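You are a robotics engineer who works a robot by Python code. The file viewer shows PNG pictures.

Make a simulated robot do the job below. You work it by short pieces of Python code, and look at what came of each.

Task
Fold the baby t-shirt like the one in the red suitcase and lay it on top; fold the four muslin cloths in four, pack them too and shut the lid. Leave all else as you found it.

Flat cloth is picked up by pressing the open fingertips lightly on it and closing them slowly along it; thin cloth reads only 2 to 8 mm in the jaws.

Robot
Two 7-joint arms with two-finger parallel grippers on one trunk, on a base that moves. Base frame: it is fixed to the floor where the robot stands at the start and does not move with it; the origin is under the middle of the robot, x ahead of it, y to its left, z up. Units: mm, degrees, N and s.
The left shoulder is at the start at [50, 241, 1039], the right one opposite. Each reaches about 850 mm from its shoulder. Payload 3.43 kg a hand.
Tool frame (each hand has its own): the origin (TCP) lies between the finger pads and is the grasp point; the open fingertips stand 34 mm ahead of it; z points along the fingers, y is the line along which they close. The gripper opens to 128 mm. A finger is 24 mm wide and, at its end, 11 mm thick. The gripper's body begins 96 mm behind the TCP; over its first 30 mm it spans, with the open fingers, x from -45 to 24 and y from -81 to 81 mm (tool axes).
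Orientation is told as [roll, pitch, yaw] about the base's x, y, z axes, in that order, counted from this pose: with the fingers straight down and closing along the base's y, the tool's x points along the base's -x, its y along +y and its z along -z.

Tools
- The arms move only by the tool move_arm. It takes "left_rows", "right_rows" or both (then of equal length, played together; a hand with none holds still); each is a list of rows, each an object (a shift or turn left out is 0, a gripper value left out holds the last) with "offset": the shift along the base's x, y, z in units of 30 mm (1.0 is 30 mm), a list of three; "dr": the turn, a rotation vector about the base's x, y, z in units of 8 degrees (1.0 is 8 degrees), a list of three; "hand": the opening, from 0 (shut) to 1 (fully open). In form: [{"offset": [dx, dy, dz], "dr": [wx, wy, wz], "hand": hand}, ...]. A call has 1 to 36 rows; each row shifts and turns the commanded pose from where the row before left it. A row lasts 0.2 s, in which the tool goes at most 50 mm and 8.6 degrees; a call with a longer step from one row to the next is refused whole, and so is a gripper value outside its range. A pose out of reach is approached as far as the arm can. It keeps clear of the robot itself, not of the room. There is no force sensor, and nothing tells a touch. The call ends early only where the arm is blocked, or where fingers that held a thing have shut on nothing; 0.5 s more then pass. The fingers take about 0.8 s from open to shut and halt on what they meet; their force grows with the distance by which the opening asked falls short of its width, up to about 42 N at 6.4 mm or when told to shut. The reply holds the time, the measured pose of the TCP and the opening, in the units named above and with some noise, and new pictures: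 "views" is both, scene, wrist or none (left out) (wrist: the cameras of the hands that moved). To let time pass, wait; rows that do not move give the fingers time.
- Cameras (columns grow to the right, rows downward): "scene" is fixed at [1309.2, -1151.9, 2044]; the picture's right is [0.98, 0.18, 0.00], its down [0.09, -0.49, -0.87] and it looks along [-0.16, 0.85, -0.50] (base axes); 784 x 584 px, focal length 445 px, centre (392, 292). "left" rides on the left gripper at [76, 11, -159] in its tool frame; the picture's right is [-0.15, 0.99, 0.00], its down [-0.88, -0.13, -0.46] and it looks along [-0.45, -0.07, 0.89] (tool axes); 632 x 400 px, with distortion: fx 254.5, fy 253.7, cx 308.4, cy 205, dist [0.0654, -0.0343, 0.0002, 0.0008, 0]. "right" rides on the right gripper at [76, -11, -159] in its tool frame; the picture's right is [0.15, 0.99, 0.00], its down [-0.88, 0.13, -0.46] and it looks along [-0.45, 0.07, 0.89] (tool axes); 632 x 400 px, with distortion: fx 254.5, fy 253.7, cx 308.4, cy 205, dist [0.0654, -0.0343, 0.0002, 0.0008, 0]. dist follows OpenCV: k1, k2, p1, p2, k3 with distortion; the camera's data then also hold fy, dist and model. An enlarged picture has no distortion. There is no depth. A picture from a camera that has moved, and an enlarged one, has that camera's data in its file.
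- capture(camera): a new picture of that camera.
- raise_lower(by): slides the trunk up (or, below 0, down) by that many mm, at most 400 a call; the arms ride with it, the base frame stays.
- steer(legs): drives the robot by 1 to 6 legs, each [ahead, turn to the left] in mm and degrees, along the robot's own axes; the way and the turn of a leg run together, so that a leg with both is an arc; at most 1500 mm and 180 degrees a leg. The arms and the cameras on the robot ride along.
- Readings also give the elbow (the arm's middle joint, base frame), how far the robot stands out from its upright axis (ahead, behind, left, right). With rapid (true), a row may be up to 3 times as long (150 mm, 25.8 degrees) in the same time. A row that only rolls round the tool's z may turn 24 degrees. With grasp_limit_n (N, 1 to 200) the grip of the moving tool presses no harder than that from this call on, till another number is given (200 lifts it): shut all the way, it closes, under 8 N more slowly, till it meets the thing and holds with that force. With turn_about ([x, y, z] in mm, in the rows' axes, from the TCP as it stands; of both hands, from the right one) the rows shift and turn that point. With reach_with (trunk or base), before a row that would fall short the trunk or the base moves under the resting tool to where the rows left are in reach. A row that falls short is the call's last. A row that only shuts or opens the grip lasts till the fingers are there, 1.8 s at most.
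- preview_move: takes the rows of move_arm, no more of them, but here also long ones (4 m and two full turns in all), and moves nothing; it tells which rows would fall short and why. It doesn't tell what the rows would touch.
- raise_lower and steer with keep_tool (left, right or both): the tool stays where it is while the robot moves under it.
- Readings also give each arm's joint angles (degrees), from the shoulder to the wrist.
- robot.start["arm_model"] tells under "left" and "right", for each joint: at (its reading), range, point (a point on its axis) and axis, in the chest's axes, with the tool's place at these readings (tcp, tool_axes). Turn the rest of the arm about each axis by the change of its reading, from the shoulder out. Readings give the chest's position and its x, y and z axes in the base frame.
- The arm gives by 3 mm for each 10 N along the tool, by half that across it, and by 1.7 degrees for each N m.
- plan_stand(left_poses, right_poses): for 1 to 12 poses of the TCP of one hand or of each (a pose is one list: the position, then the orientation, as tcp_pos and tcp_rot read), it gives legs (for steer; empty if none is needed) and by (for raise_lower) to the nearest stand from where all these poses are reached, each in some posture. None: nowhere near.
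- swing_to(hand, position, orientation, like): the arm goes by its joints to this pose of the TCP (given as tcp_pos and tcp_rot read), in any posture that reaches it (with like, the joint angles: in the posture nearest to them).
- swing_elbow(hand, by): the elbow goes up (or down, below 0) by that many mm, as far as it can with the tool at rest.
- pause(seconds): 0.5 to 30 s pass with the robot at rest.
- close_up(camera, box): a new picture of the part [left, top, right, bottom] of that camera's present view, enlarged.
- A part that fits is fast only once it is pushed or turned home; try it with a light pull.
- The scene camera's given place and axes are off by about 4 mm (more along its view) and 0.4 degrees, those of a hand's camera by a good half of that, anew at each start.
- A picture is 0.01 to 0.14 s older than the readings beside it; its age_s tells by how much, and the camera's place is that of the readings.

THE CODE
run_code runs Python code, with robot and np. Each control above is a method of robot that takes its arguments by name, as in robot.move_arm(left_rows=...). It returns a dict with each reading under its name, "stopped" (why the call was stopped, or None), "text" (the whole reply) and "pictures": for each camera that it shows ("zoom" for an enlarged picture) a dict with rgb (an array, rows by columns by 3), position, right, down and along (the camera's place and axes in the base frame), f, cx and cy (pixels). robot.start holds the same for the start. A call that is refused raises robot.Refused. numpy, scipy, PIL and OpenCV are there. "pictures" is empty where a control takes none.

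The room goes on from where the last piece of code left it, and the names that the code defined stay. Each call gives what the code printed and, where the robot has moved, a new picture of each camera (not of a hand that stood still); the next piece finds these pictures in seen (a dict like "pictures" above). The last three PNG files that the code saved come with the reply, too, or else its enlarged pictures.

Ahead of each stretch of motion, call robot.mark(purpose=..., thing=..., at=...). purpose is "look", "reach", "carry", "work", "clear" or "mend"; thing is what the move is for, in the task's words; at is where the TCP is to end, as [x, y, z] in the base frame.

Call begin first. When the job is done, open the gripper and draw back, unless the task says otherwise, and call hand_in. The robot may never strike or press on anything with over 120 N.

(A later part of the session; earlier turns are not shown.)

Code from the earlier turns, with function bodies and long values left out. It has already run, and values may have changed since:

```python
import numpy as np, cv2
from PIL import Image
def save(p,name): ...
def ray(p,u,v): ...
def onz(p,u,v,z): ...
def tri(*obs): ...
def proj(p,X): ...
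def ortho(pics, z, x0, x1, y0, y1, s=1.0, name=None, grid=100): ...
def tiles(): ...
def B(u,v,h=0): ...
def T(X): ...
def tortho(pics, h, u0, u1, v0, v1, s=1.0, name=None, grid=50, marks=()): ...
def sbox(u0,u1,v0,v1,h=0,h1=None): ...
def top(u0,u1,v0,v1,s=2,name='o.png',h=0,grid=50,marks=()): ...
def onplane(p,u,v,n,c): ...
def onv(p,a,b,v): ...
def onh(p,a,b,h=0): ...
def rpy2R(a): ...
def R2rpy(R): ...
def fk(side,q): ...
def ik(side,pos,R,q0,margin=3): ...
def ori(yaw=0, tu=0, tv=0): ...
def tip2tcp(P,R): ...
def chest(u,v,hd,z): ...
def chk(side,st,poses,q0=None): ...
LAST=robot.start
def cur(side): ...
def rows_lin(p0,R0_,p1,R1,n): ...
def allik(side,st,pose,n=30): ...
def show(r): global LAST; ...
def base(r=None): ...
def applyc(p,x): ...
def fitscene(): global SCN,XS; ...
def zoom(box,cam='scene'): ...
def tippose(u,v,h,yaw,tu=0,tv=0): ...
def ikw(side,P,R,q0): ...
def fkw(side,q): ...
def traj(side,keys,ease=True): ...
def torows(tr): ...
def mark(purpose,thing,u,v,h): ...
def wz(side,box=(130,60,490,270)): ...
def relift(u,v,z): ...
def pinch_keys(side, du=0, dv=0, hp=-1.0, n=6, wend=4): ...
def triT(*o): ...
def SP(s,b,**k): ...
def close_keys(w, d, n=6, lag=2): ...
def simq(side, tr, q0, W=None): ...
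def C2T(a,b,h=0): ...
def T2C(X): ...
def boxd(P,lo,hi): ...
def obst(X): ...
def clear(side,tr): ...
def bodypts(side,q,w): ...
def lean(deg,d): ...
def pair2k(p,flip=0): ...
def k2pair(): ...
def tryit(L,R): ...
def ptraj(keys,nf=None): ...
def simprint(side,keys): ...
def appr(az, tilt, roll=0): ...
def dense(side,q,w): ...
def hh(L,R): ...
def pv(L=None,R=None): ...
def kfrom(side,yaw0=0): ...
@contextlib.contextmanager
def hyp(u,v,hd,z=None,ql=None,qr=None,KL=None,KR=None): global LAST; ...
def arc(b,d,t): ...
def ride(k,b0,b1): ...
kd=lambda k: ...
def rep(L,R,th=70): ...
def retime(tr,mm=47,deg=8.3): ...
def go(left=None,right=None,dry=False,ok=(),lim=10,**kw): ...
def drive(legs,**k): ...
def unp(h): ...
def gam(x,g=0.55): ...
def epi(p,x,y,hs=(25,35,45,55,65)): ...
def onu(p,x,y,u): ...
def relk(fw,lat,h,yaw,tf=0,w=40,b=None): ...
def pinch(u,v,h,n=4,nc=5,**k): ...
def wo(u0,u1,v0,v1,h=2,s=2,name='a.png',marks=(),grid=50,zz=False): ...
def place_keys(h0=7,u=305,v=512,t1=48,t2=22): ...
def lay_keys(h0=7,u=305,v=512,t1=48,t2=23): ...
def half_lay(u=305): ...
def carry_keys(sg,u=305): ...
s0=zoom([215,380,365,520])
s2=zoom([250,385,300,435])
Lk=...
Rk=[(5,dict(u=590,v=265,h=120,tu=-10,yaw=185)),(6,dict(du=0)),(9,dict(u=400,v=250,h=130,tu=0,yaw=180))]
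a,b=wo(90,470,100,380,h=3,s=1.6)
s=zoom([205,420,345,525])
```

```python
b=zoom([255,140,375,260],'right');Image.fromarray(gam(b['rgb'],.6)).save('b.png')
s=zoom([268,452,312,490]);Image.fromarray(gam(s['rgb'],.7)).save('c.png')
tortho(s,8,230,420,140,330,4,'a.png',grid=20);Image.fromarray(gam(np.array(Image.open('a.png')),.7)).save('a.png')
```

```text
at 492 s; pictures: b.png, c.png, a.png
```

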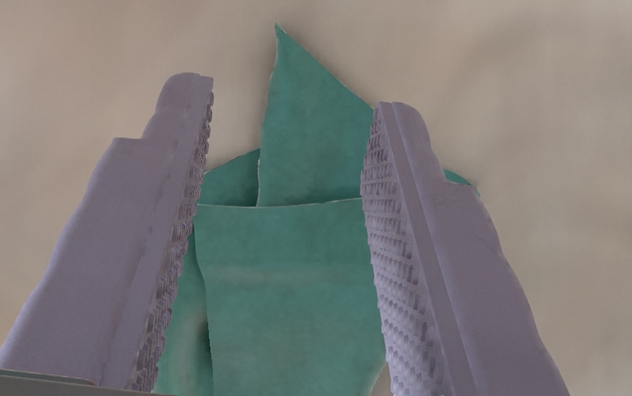

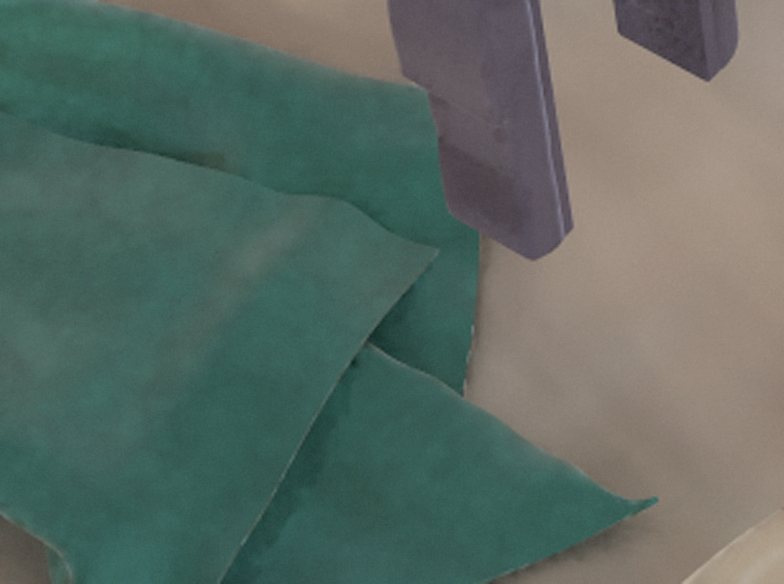

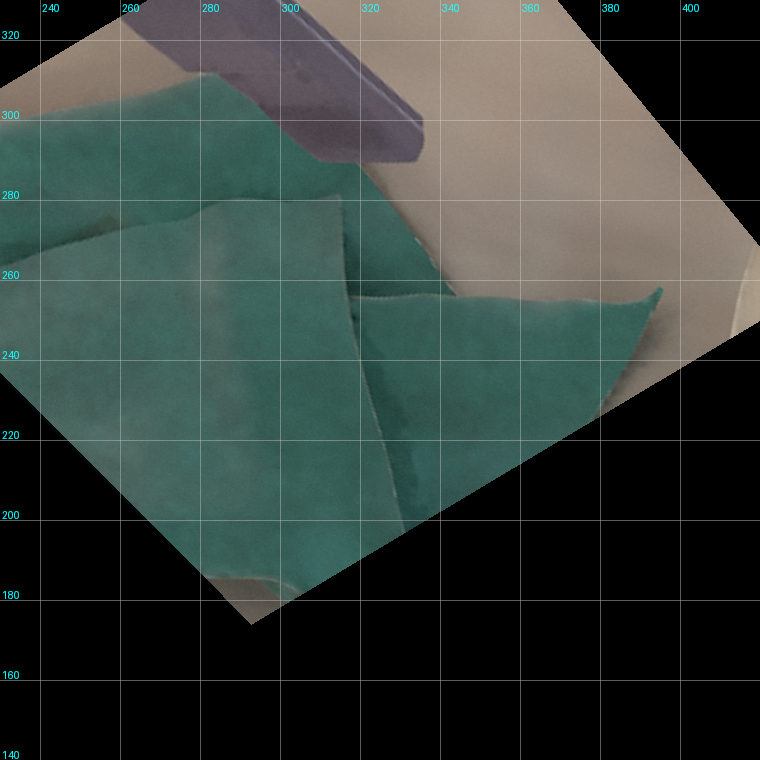

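```python
print('A',triT((s,437,251),(b,195,205)))
print('tip',triT((s,658,498),(b,276,24)))
print('cross',triT((s,465,396),(b,260,149)))
def epi2(p,xy,q,hs): return [(h,proj(q,np.array([B(*onh(p,*xy,h))]))[0].round()) for h in hs]
print(epi2(s,(368,342),b,(5,10,15,20,25,30)))
print(epi2(s,(300,450),b,(5,10,15,20,25,30)))
```

```text
A (array([318. , 278.8,  12.1]), [0.8, 0.8])
tip (array([398. , 256.2,  12.2]), [0.4, 0.4])
cross (array([346.2, 255.5,  10.1]), [0.6, 0.6])
[(5, array([246., 211.])), (10, array([253., 211.])), (15, array([260., 210.])), (20, array([267., 210.])), (25, array([274., 209.])), (30, array([282., 209.]))]
[(5, array([312., 207.])), (10, array([319., 207.])), (15, array([327., 206.])), (20, array([335., 206.])), (25, array([343., 205.])), (30, array([352., 204.]))]
at 492 s; pictures: none, as the robot has not moved
```

```python
Rk=[(6,dict(u=303,v=261,h=26,yaw=180,tu=0,tv=-3,w=27)),(3,dict(h=3.0)),(1,dict(dh=0)),(4,dict(w=0,dh=.2)),(2,dict(dh=.1))]
hh([(1,dict(du=0))],Rk)
mark('mend','muslin cloths',303,261,3)
r=go(None,Rk)
if r['right_gripper_width']>1: r=go(None,[(5,dict(u=305,v=255,h=70,tv=0))])
b=zoom([210,110,410,250],'right');Image.fromarray(gam(b['rgb'],.6)).save('b.png')
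s=zoom([235,435,325,510]);Image.fromarray(gam(s['rgb'],.7)).save('c.png')
```

```text
gap [239 224 202 176 151 133 126 126 126 126 126 126 126 126 126 126 126]
t 496.8 stopped None
  l tip [115.6 229.7  21.8] w 2.6 elb [-168.   36.  301.] q [ 110   56 -107  112  108  -77  -37]
  r tip [302.8 261.3   3.3] w 2.0 elb [573. 156. 320.] q [ 106    6 -106   80  111  -81  -21]
  err r [-0.2  0.3 -0.  -0.   0.2 -0.2]
t 498.1 stopped None
  l tip [115.7 229.8  21.8] w 2.6 elb [-168.   36.  301.] q [ 110   56 -107  112  108  -77  -37]
  r tip [304.9 254.8  69.4] w 2.0 elb [583. 143. 357.] q [ 113    8 -102   82  114  -85  -19]
  err r [-0.1 -0.2 -0.6 -0.1 -0.  -0.4]
at 498 s; pictures: scene, right, b.png, c.png
```

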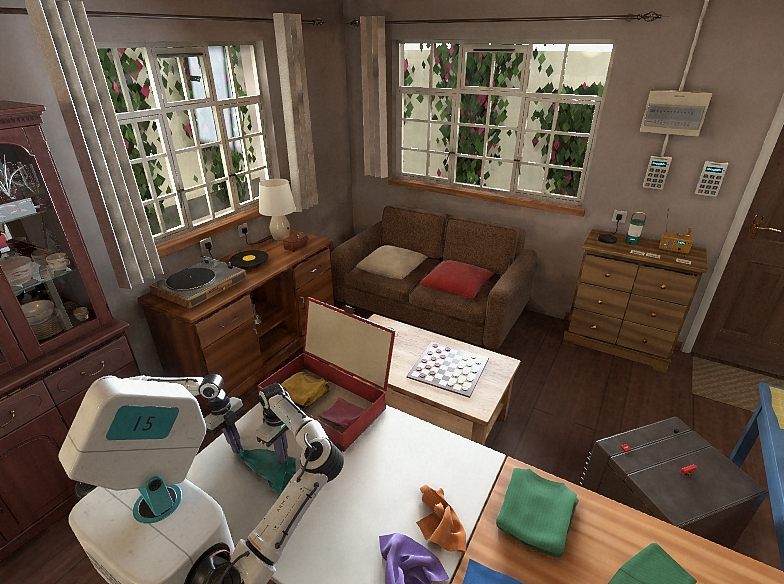

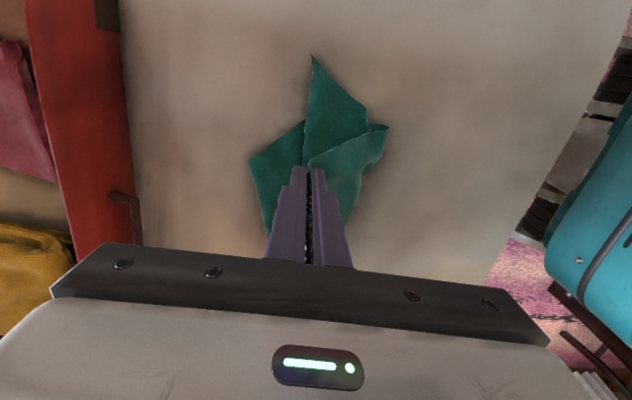

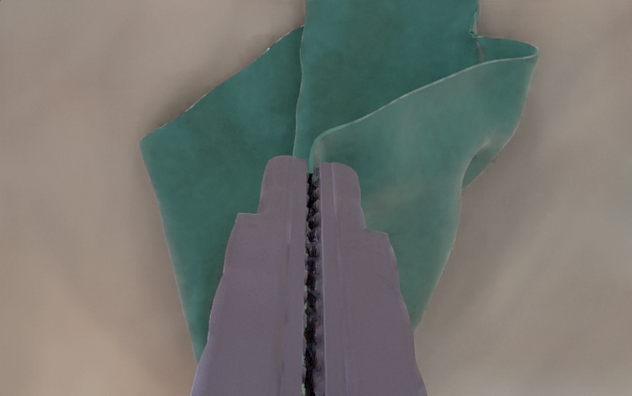

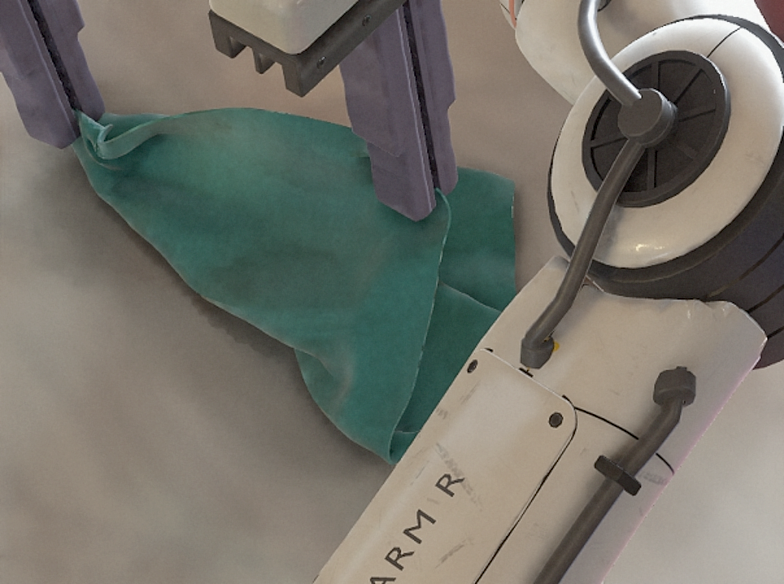

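```python
ps=wo(0,450,50,450,h=2,s=1.6)
Image.fromarray(np.hstack([cv2.resize(p['rgb'],None,fx=1.4,fy=1.4,interpolation=cv2.INTER_CUBIC) for p in ps])).save('b.png')
p=robot.capture(camera='scene')['pictures']['scene'];Image.fromarray(p['rgb']).save('c.png')
print(k2pair())
print({k:v for k,v in LAST.items() if k not in('text','pictures')})
```

```text
[210.  242.5  46.  187.5  95.8   5.9  -0.8   0. ]
{'stopped': None, 'clock': 498.1, 'left_tcp_pos': [582.8, -217.3, 855.1], 'left_tcp_rot': [0.1, -11.8, -20.0], 'left_gripper_width': 2.6, 'left_joint angles': [110.5, 56.2, -106.6, 111.7, 107.8, -77.0, -37.4], 'left_elbow': [256.0, -305.0, 1101.0], 'right_tcp_pos': [775.8, -260.6, 903.4], 'right_tcp_rot': [0.4, 0.0, 159.9], 'right_gripper_width': 2.0, 'right_joint angles': [112.9, 7.7, -101.8, 82.4, 114.1, -85.3, -18.8], 'right_elbow': [999.0, -461.0, 1157.0], "right joints allow a turn about the tool's z of": [210.0, -150.0], 'trunk travel left (down, up)': [-212.0, 190.0], 'robot x, y, heading': [632.6, -685.7, 70.0], 'stands out': [520.0, 280.0, 560.0, 320.0], 'chest position': [635.5, -687.0, 1040.1], 'chest axes': [[0.3439, 0.939, 0.0002], [-0.939, 0.3439, 0.0], [-0.0001, -0.0002, 1.0]]}
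at 498 s; pictures: a.png, b.png, c.png
```

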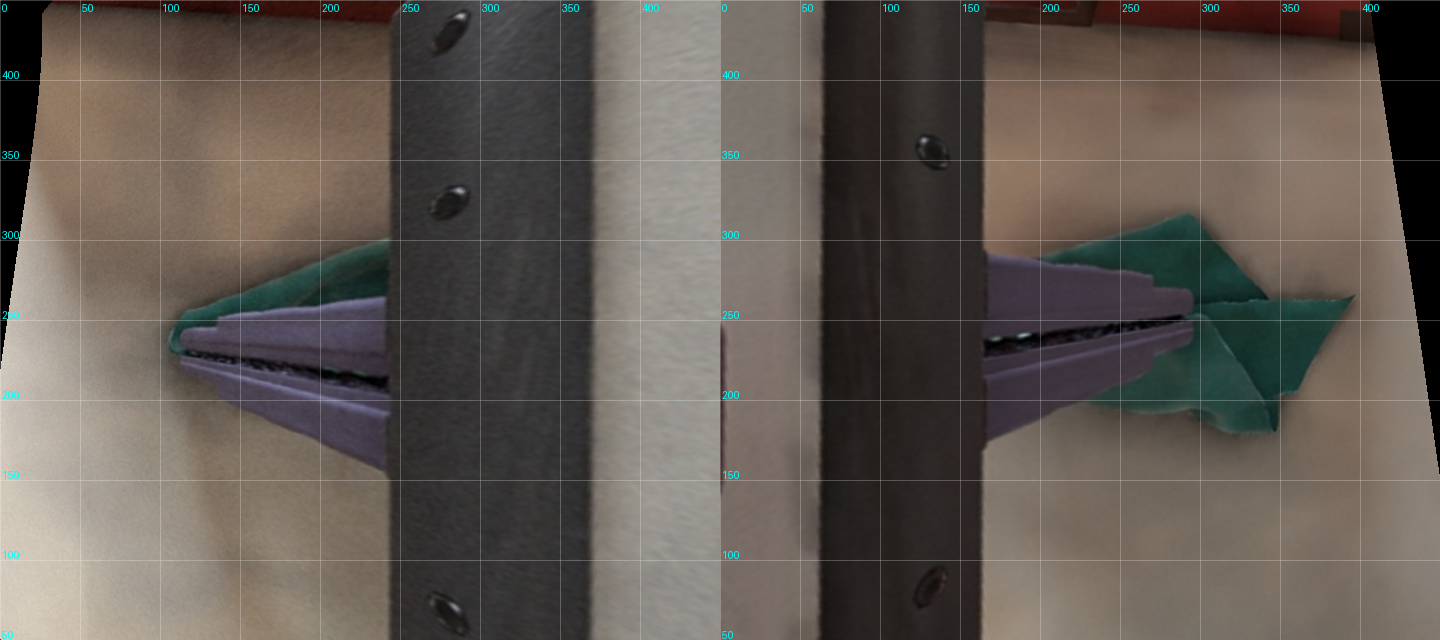

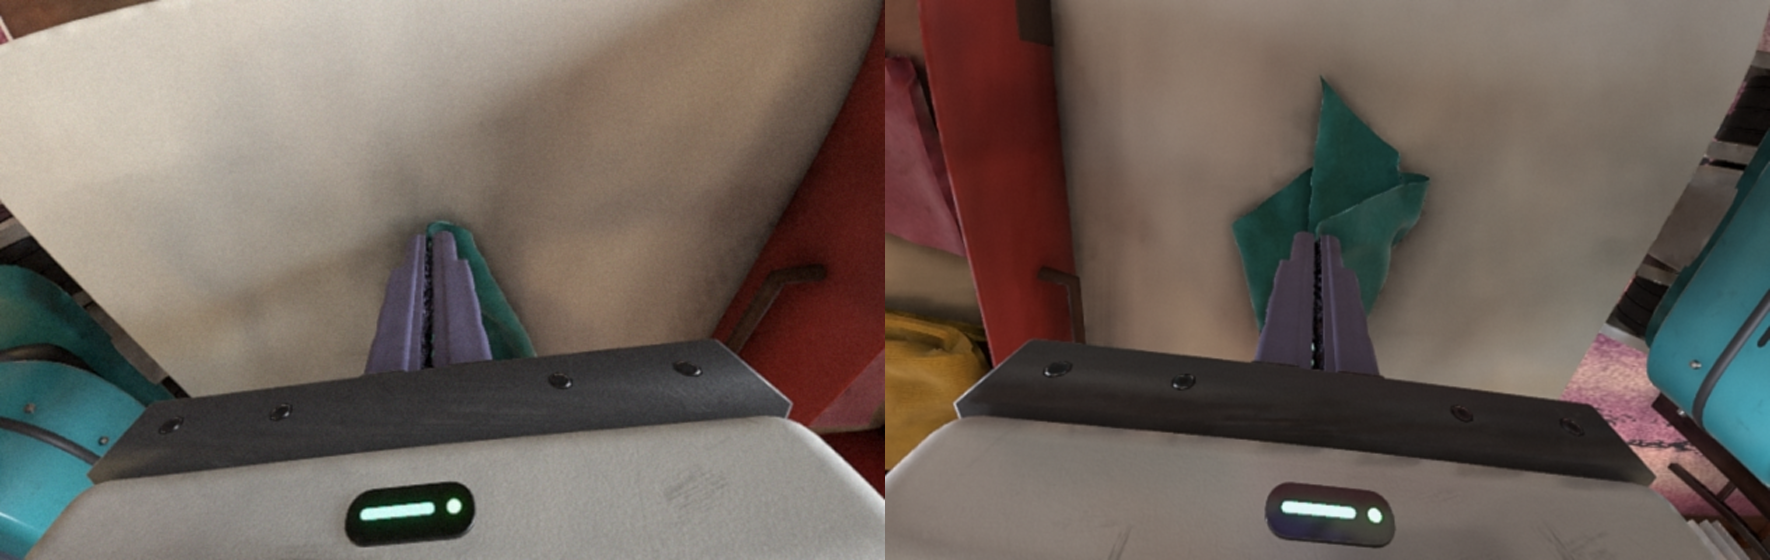

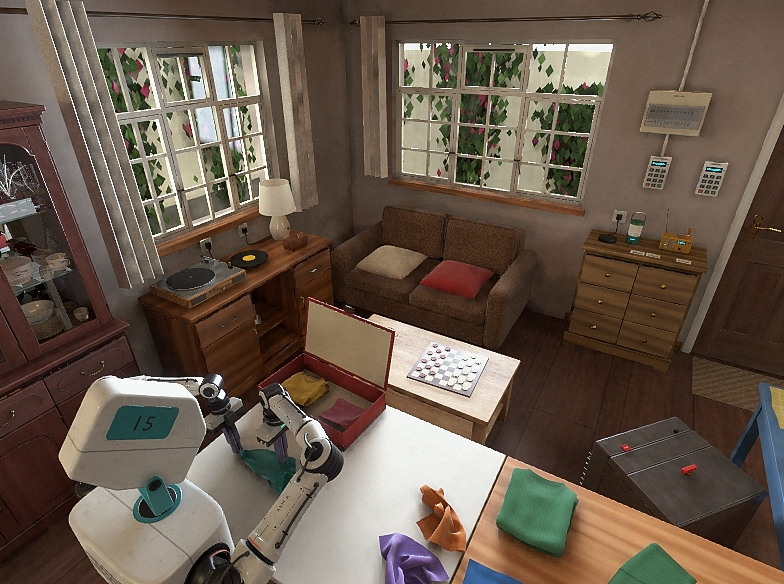

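```python
p=zoom([215,400,345,520]);Image.fromarray(gam(p['rgb'],.8)).save('c.png')
L,R=ptraj([(5,dict(u=250,v=205,h=150,phi=183,half=96,splay=6,tilt=0)),(6,dict(u=315,v=135,h=255,phi=180,half=98,splay=6,tilt=5))])
rep(L,R);pv(L,R)
```

```text
left {} err 0 minq2 36 [138.  36. -90. 107. 133. -97. -14.] [-88.  33. 435.] [217. 135. 255.   0.   6.   5.   0.]
right {} err 0 minq2 8 [135.  34. -86. 106. 131. -99. -11.] [719.  45. 429.] [413. 135. 255. 180.  -6.   5.   0.]
gap [134 134 134 133 132 131 131 131 132 132 133 133]
idx [ 1  2  3  4  5  6  7  8  9 10 11]
every row is in reach
left {} ikerr 0.0 q [138.  36. -90. 107. 133. -97. -14.]
right {} ikerr 0.0 q [135.  34. -86. 106. 131. -99. -11.]
at 498 s; pictures: scene, c.png
```

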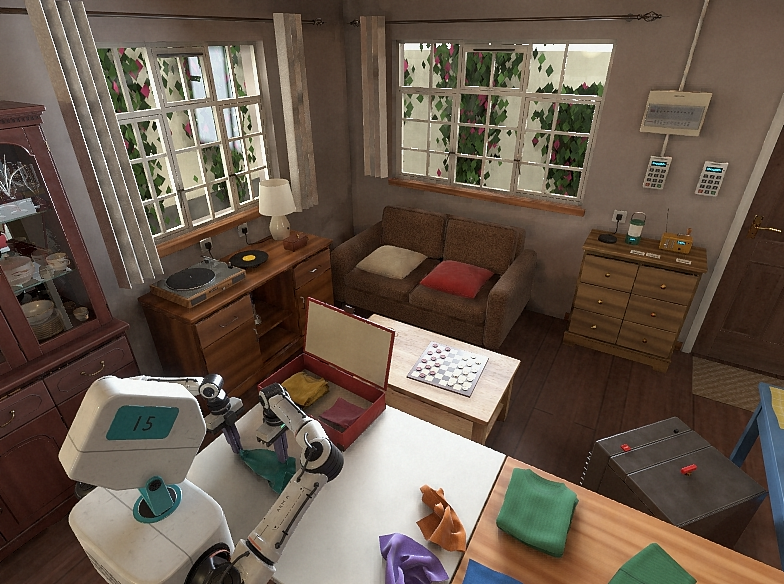

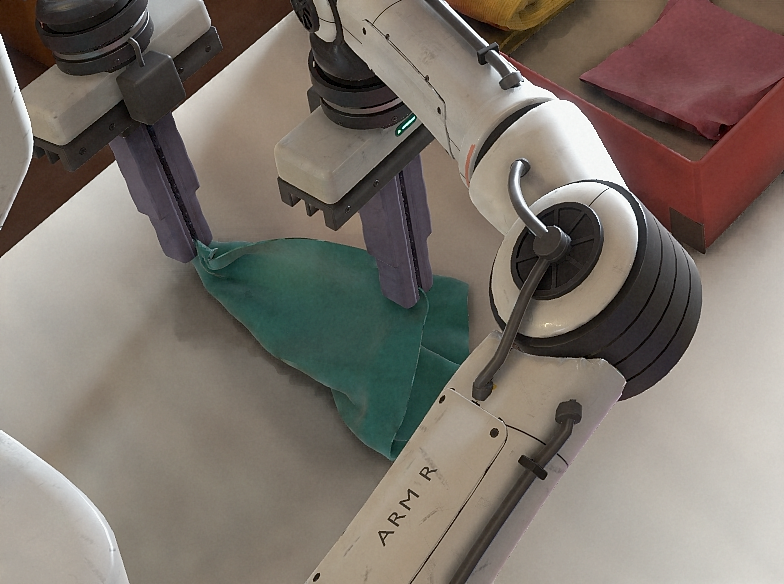

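```python
mark('mend','teal muslin cloth',315,135,255)
r=go(L,R)
p=zoom([190,390,340,540]);Image.fromarray(gam(p['rgb'],.8)).save('c.png')
```

```text
t 500.8 stopped None
  l tip [217.9 135.  255. ] w 2.6 elb [-87.  33. 436.] q [138  36 -90 107 133 -97 -13]
  r tip [412.9 135.2 254.3] w 2.0 elb [718.  47. 428.] q [134  34 -86 106 131 -99 -12]
  err l [ 0.9  0.   0.   0.2 -0.1 -0.1]
  err r [-0.1  0.2 -0.7  0.2  0.1 -0.3]
at 502 s; pictures: scene, right, left, c.png
```

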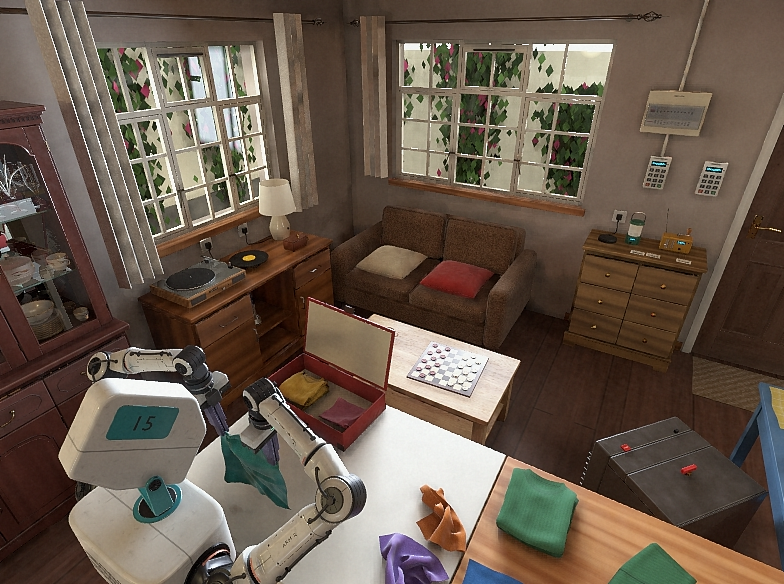

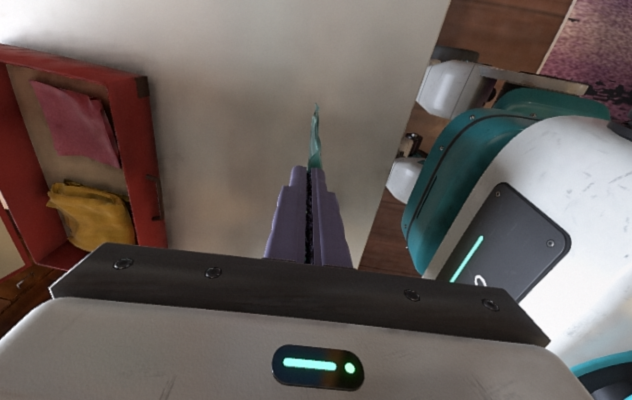

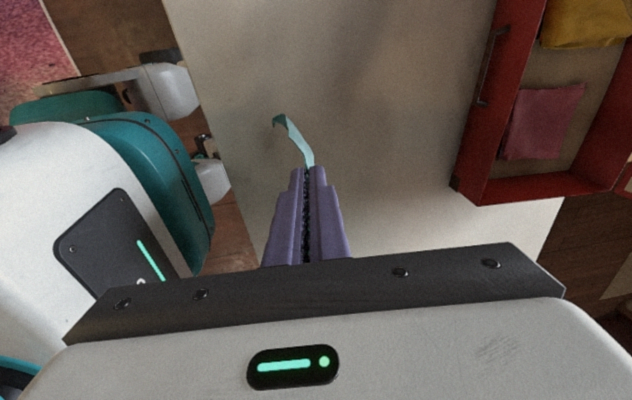

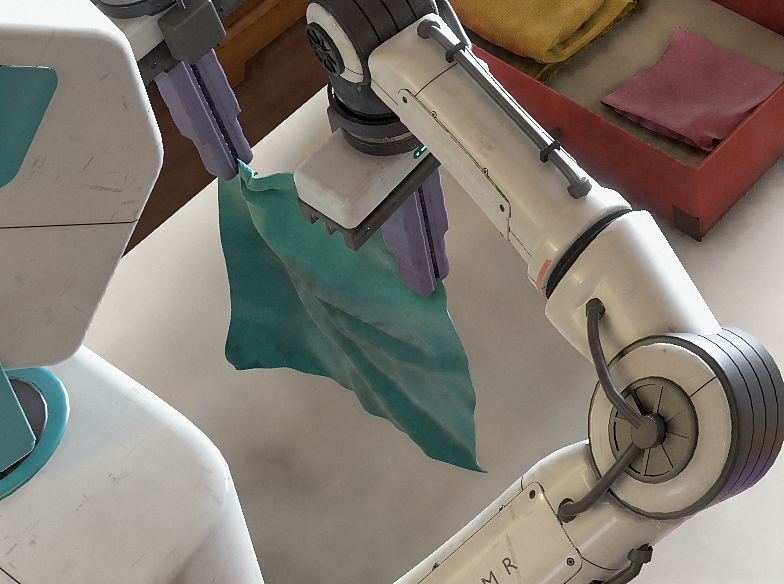

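```python
L,R=ptraj([(3,dict(v=158,h=212,tilt=6)),(5,dict(u=312,v=262,h=112,tilt=6)),(5,dict(u=310,v=350,h=28,tilt=4)),(2,dict(v=364,h=12,tilt=2))])
rep(L,R)
mark('mend','teal muslin cloth',310,364,12)
r=go(L,R)
ps=wo(100,520,50,450,h=2,s=1.6)
p=zoom([215,390,365,540]);Image.fromarray(gam(p['rgb'],.8)).save('c.png')
```

```text
left {'wall': (54, 'body', 15), 'handle': (32, 'finger', 15)} err 0 minq2 23 [ 105.   23. -107.   74.  108.  -78.  -42.] [-27. 142. 308.] [212. 364.  12.   0.   6.   2.   0.]
right {'wall': (48, 'finger', 15)} err 0 minq2 21 [ 102.   21. -103.   73.  106.  -80.  -40.] [653. 147. 300.] [408. 364.  12. 180.  -6.   2.   0.]
gap [133 133 133 133 133 133 133 133 133 133 133 133 133 133 134 134]
left clearance {'handle': (32, 'finger', 15)} end q [ 105.   23. -107.   74.  108.  -78.  -42.] elb [-27. 142. 308.] ikerr 0
t 506.1 stopped None
  l tip [212.7 364.2  10.8] w 2.6 elb [-27. 141. 308.] q [ 105   24 -107   75  108  -77  -42]
  r tip [407.5 364.   10.7] w 2.0 elb [653. 147. 299.] q [ 102   21 -103   73  106  -79  -40]
  err l [ 0.7  0.2 -1.2  0.2  0.1  0.4]
  err r [-0.5 -0.  -1.3 -0.2  0.   0.2]
at 506 s; pictures: scene, right, left, a.png, c.png
```

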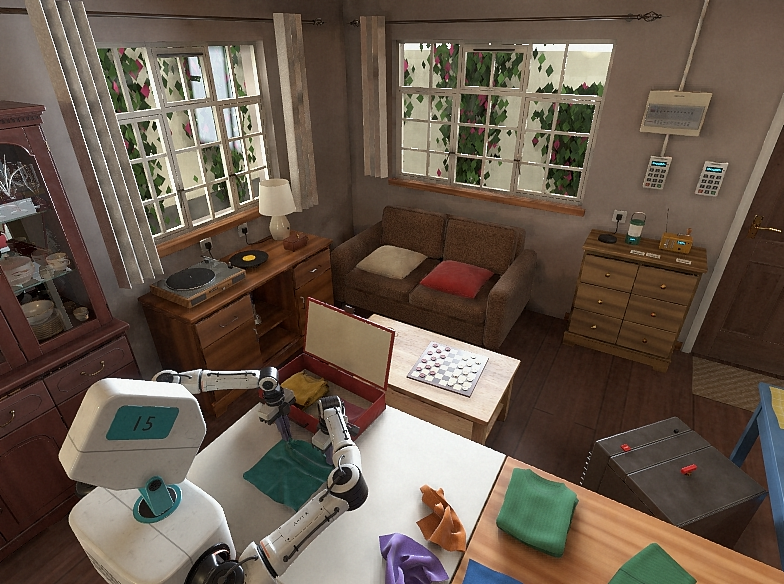

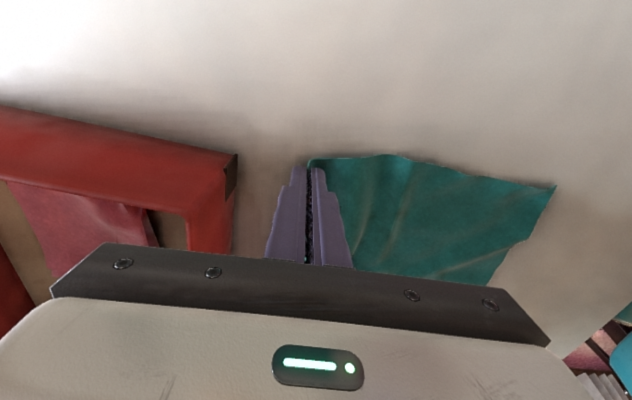

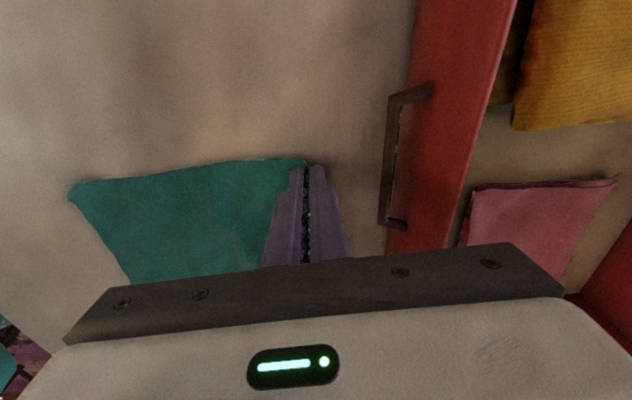

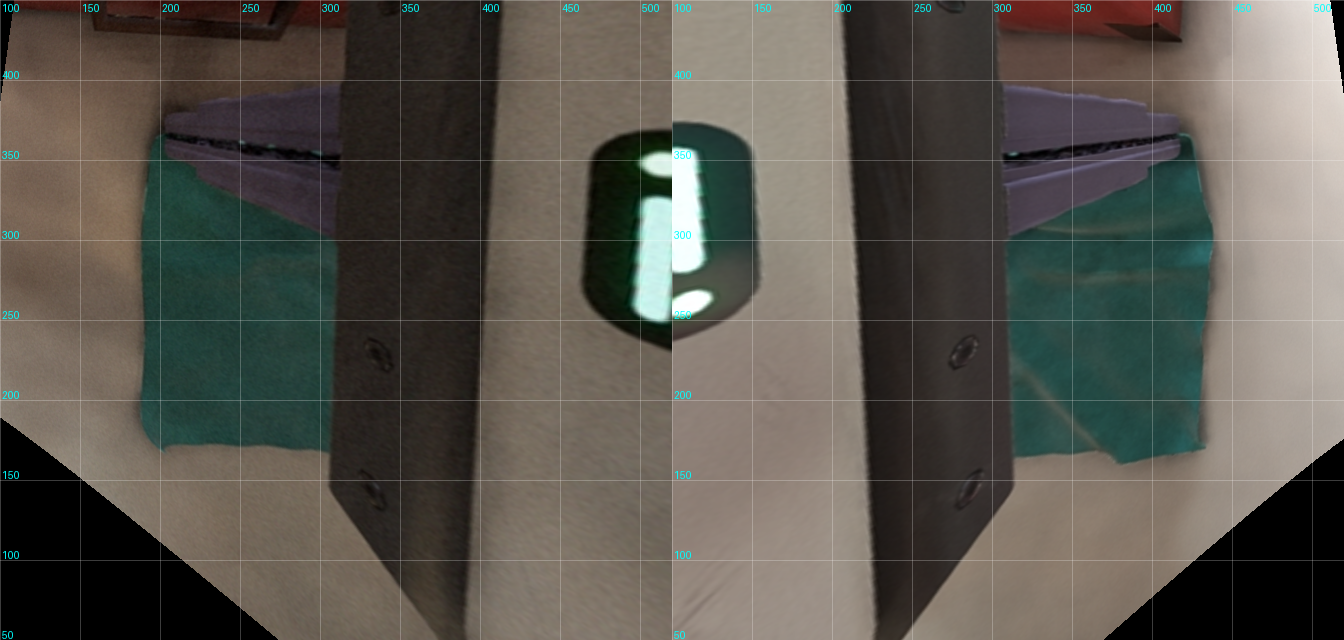

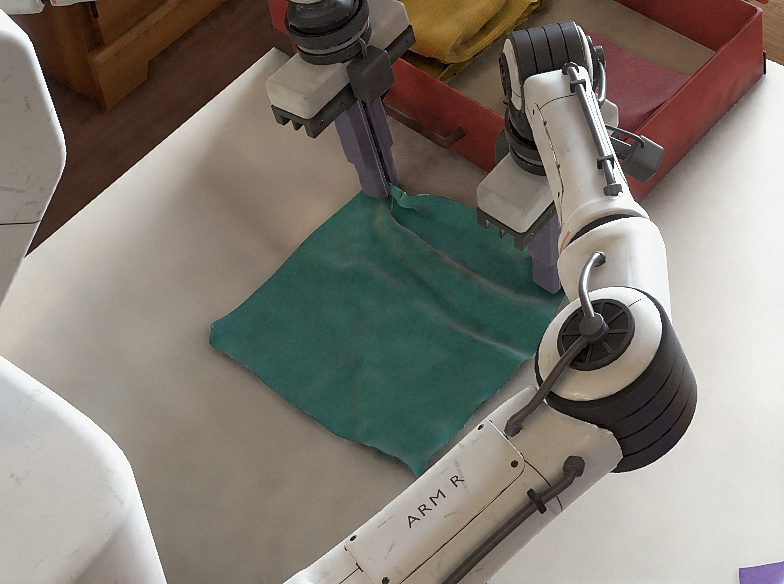

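```python
L,R=ptraj([(3,dict(v=379,h=11,tilt=12,half=100)),(2,dict(w=16,dv=2,h=13)),(1,dict(dh=2)),(3,dict(v=378,h=52,tilt=10,w=20)),(6,dict(u=310,v=290,h=50,half=106,tilt=0,splay=0,w=34))])
rep(L,R)
mark('mend','teal muslin cloth',310,290,50)
r=go(L,R)
ps=wo(100,520,100,450,h=2,s=1.8)
p=zoom([215,390,365,540]);Image.fromarray(gam(p['rgb'],.8)).save('c.png')
```

```text
left {'wall': (39, 'finger', 8), 'handle': (11, 'finger', 5)} err 0 minq2 23 [ 113.   27. -107.   90.  110.  -84.  -30.] [-44. 122. 345.] [204. 290.  50.   0.  -0.  -0.  34.]
right {'wall': (28, 'finger', 8)} err 0 minq2 21 [ 110.   24. -103.   89.  108.  -86.  -29.] [670. 130. 336.] [416. 290.  50. 180.   0.  -0.  34.]
gap [134 135 136 137 137 137 137 137 137 137 136 134 130 127 124 122]
left clearance {'wall': (39, 'finger', 8), 'handle': (11, 'finger', 5)} end q [ 113.   27. -107.   90.  110.  -84.  -30.] elb [-44. 122. 345.] ikerr 0
right clearance {'wall': (28, 'finger', 8)} end q [ 110.   24. -103.   89.  108.  -86.  -29.] elb [670. 130. 336.] ikerr 0
t 509.6 stopped None
  l tip [204.3 290.3  49.9] w 34.5 elb [-46. 123. 344.] q [ 112   27 -107   91  110  -84  -30]
  r tip [416.  290.2  49.6] w 34.2 elb [671. 130. 337.] q [ 110   24 -104   89  108  -85  -28]
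  err l [ 0.3  0.3 -0.1  0.1  0.2  0.1]
  err r [ 0.   0.2 -0.4 -0.  -0.1  0.1]
at 510 s; pictures: scene, right, left, a.png, c.png
```

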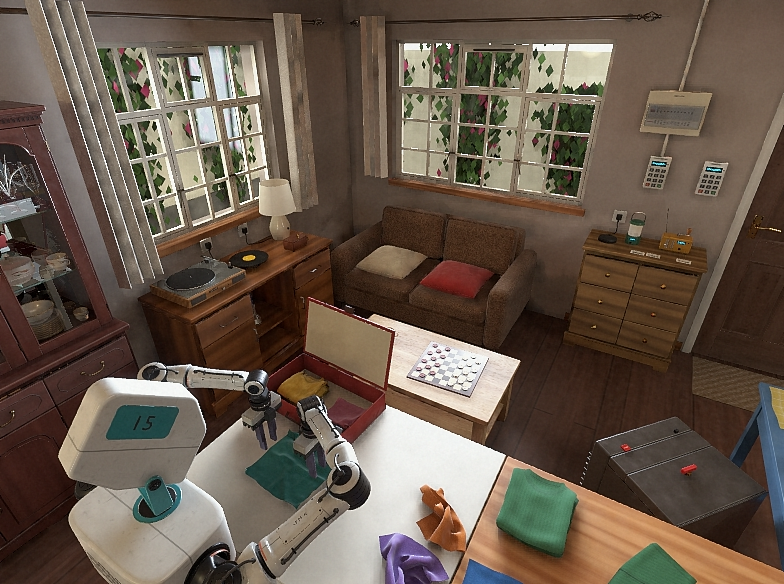

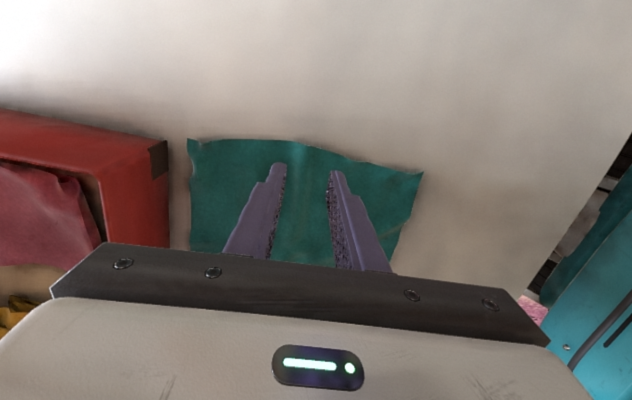

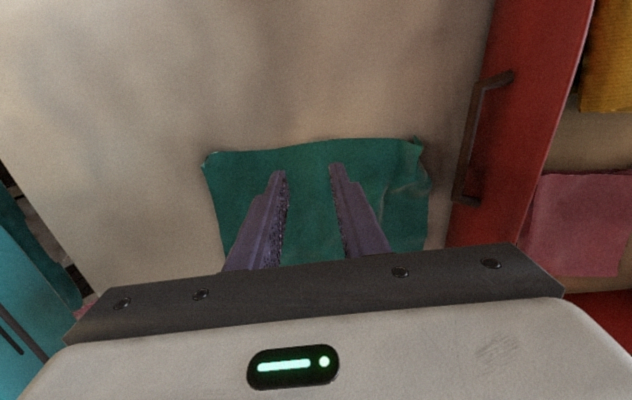

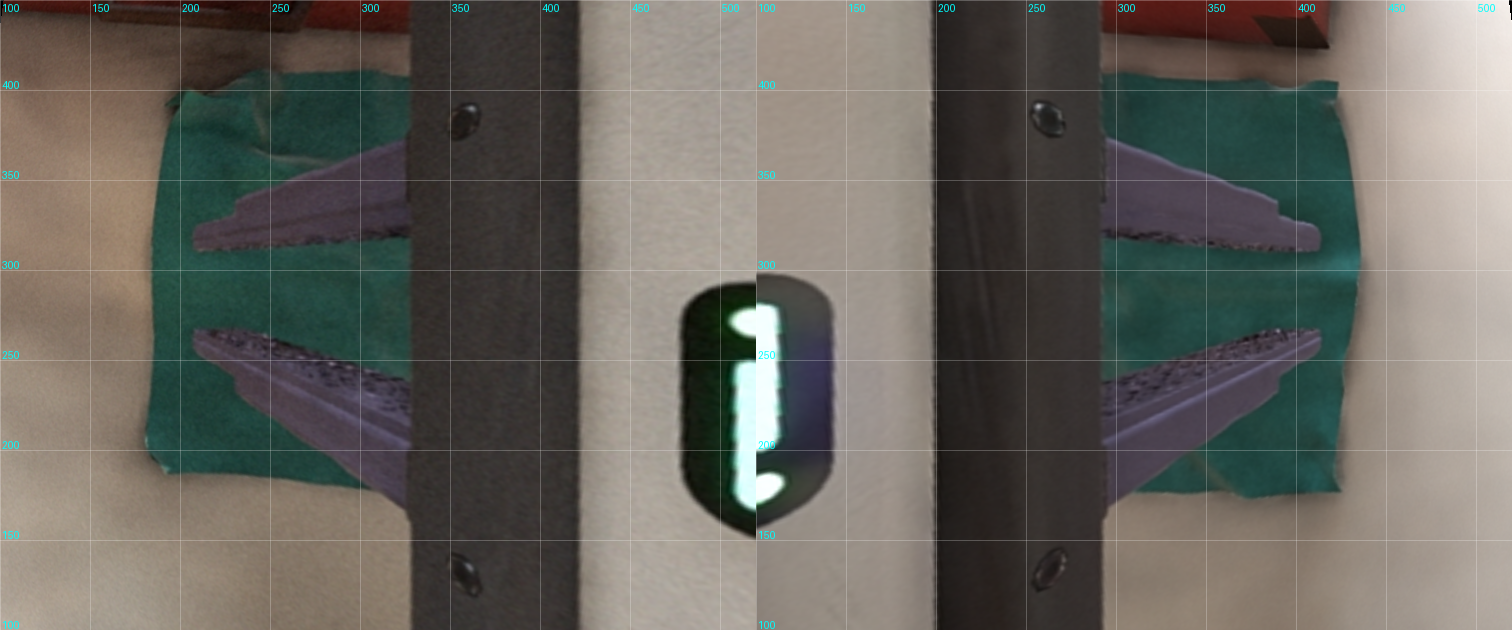

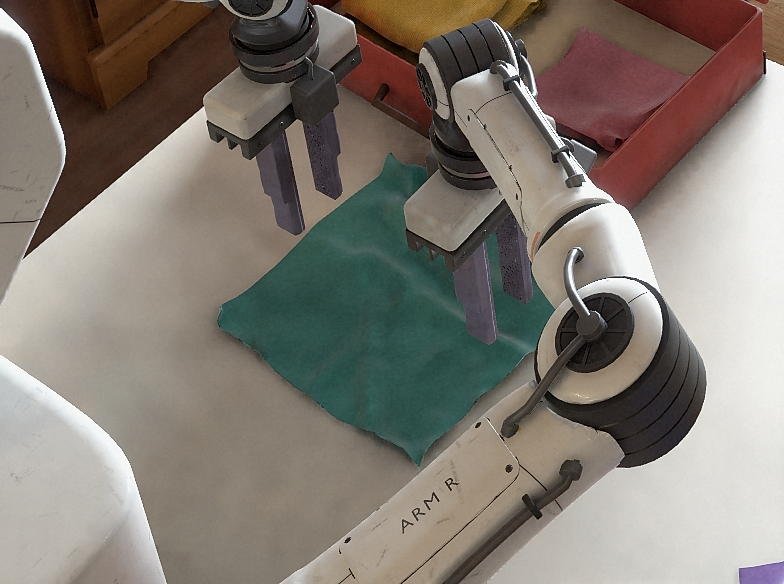

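```python
a=zoom([180,100,460,280],'left');b=zoom([170,100,450,280],'right')
Image.fromarray(np.hstack([gam(a['rgb'],.6),gam(b['rgb'],.6)])).save('b.png')
p=zoom([270,420,310,450]);Image.fromarray(gam(p['rgb'],.7)).save('c.png')
```

```text
at 510 s; pictures: b.png, c.png
```

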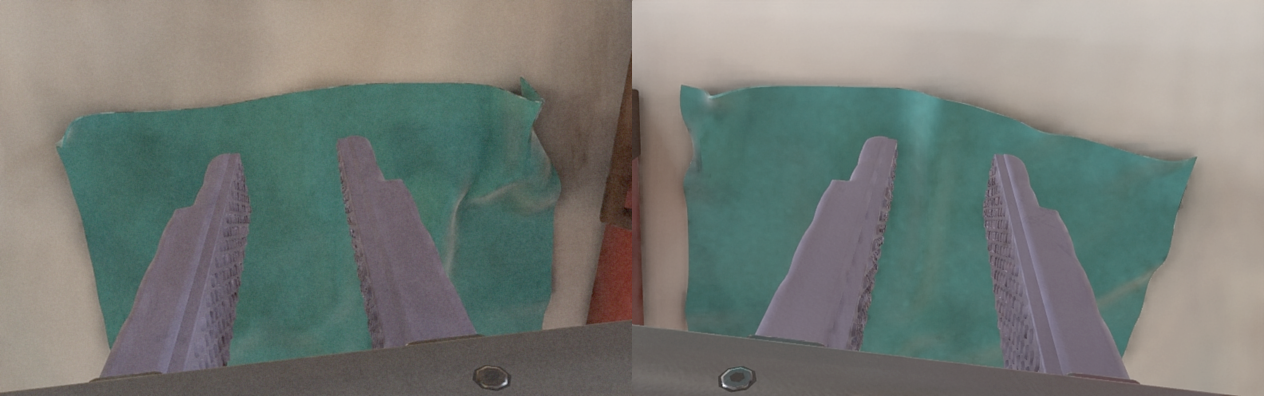

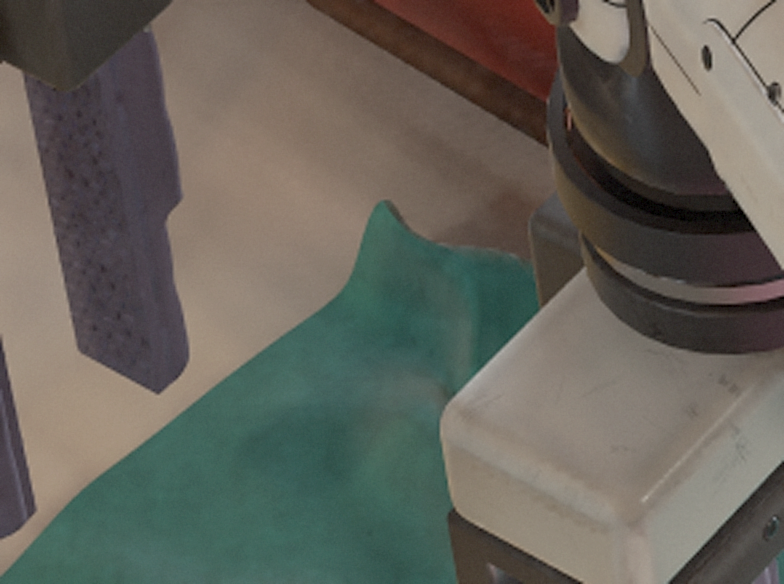

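```python
mark('reach','teal muslin cloth',308,299,-2)
r=go(pinch(202,301,-2,n=3,yaw=-1),pinch(414,296,-2,n=3,yaw=179))
ps=wo(100,520,100,450,h=2,s=1.8)
```

```text
t 514.3 stopped None
  l tip [202.9 301.4   1.8] w 1.7 elb [-41. 132. 322.] q [ 108   26 -110   89  106  -79  -32]
  r tip [413.1 296.3   1.6] w 2.3 elb [666. 138. 315.] q [ 106   23 -106   88  105  -80  -27]
  err l [0.9 0.4 3.3 0.2 0.  0.2]
  err r [-0.9  0.3  3.1  0.1 -0.2  0.2]
at 514 s; pictures: scene, right, left, a.png
```

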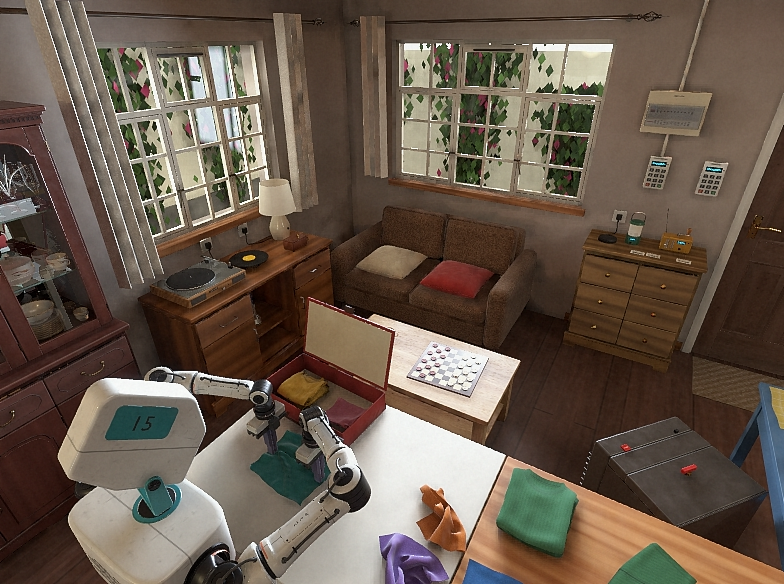

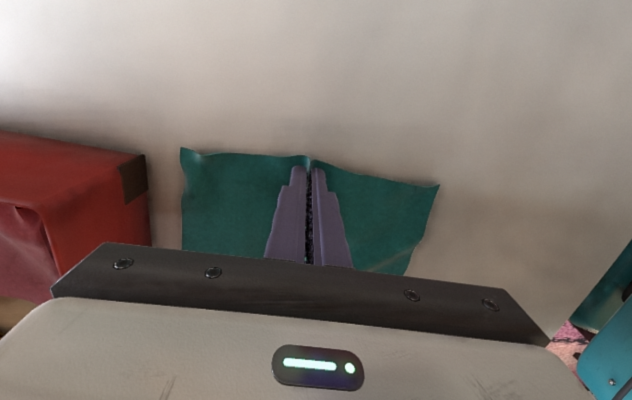

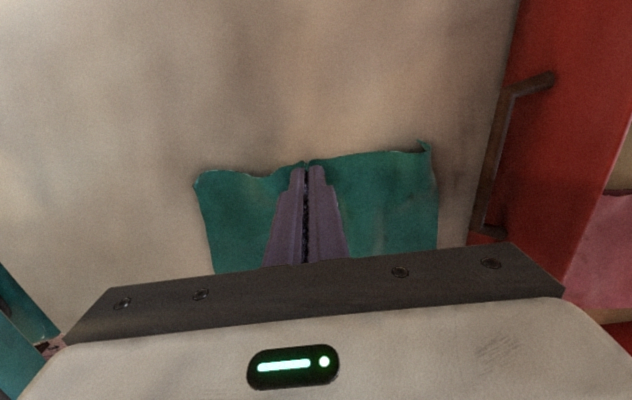

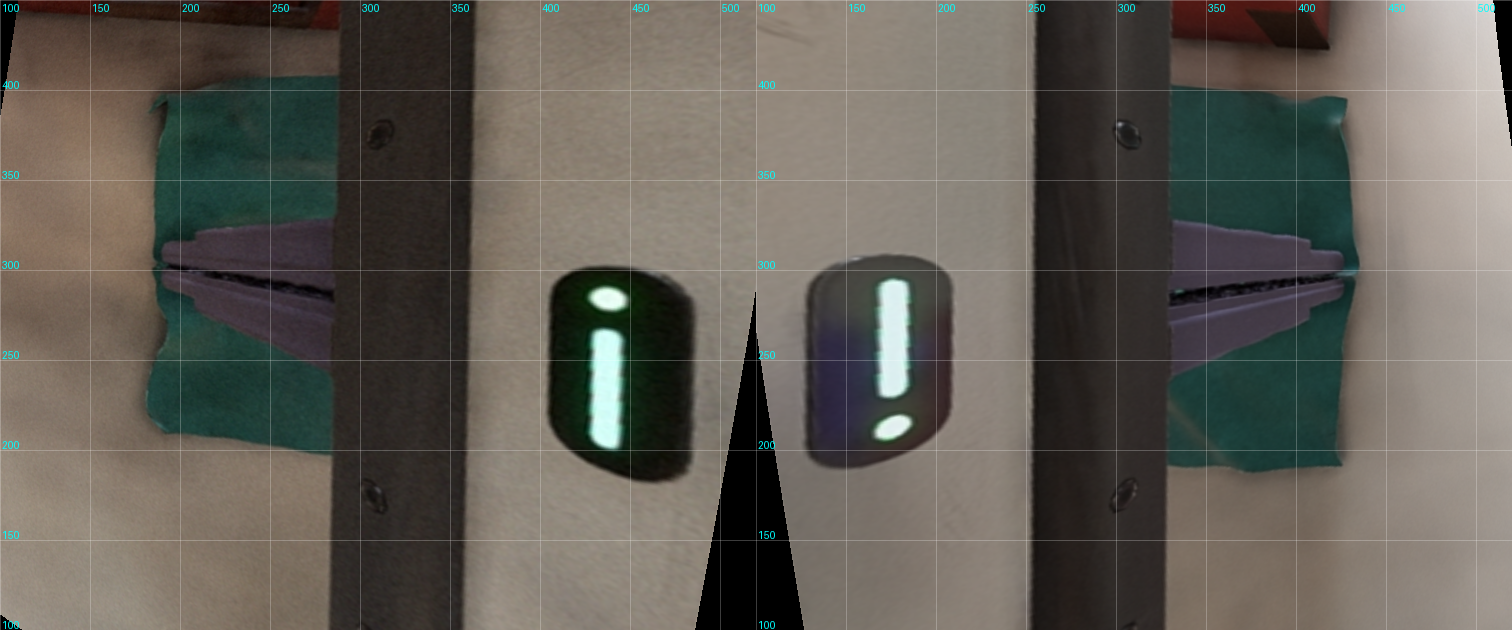

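```python
print(k2pair())
L,R=ptraj([(4,dict(dv=10,h=68,dhalf=.7,tilt=6)),(5,dict(u=310,v=335,h=138,phi=180,tilt=20))]+half_lay())
rep(L,R)
mark('work','teal muslin cloth',305,196,13)
r=go(L,R)
ps=wo(100,520,100,450,h=2,s=1.8)
p=zoom([215,390,365,540]);Image.fromarray(gam(p['rgb'],.8)).save('c.png')
```

```text
[308.  298.5  -1.5 178.6 106.   -0.   -0.    0. ]
left {} err 12 minq2 26 [110.  39. -94. 140.  83. -88.  12.] [-99.  96. 328.] [198. 172.  52.   0.   0.  24.  18.]
right {'wall': (66, 'body', 0)} err 0 minq2 23 [ 122.   30. -105.  137.   87.  -78.   16.] [698.  94. 384.] [412. 172.  52. 180.   0.  24.  18.]
gap [122 122 123 123 123 123 123 123 123 123 123 123 123 123 123 123 123 123
 123 122 119 118 118 117 118 122 123]
t 519.9 stopped None
  l tip [199.  172.2  51.6] w 17.7 elb [-88.  75. 387.] q [ 125   36 -108  140   87  -76   13]
  r tip [411.3 172.3  51.4] w 18.3 elb [698.  96. 381.] q [ 121   30 -104  137   87  -78   17]
  err l [ 0.7  0.2 -0.4 -0.2 -0.   0.2]
  err r [-0.4  0.3 -0.6  0.   0.   0.1]
at 520 s; pictures: scene, right, left, a.png, c.png
```

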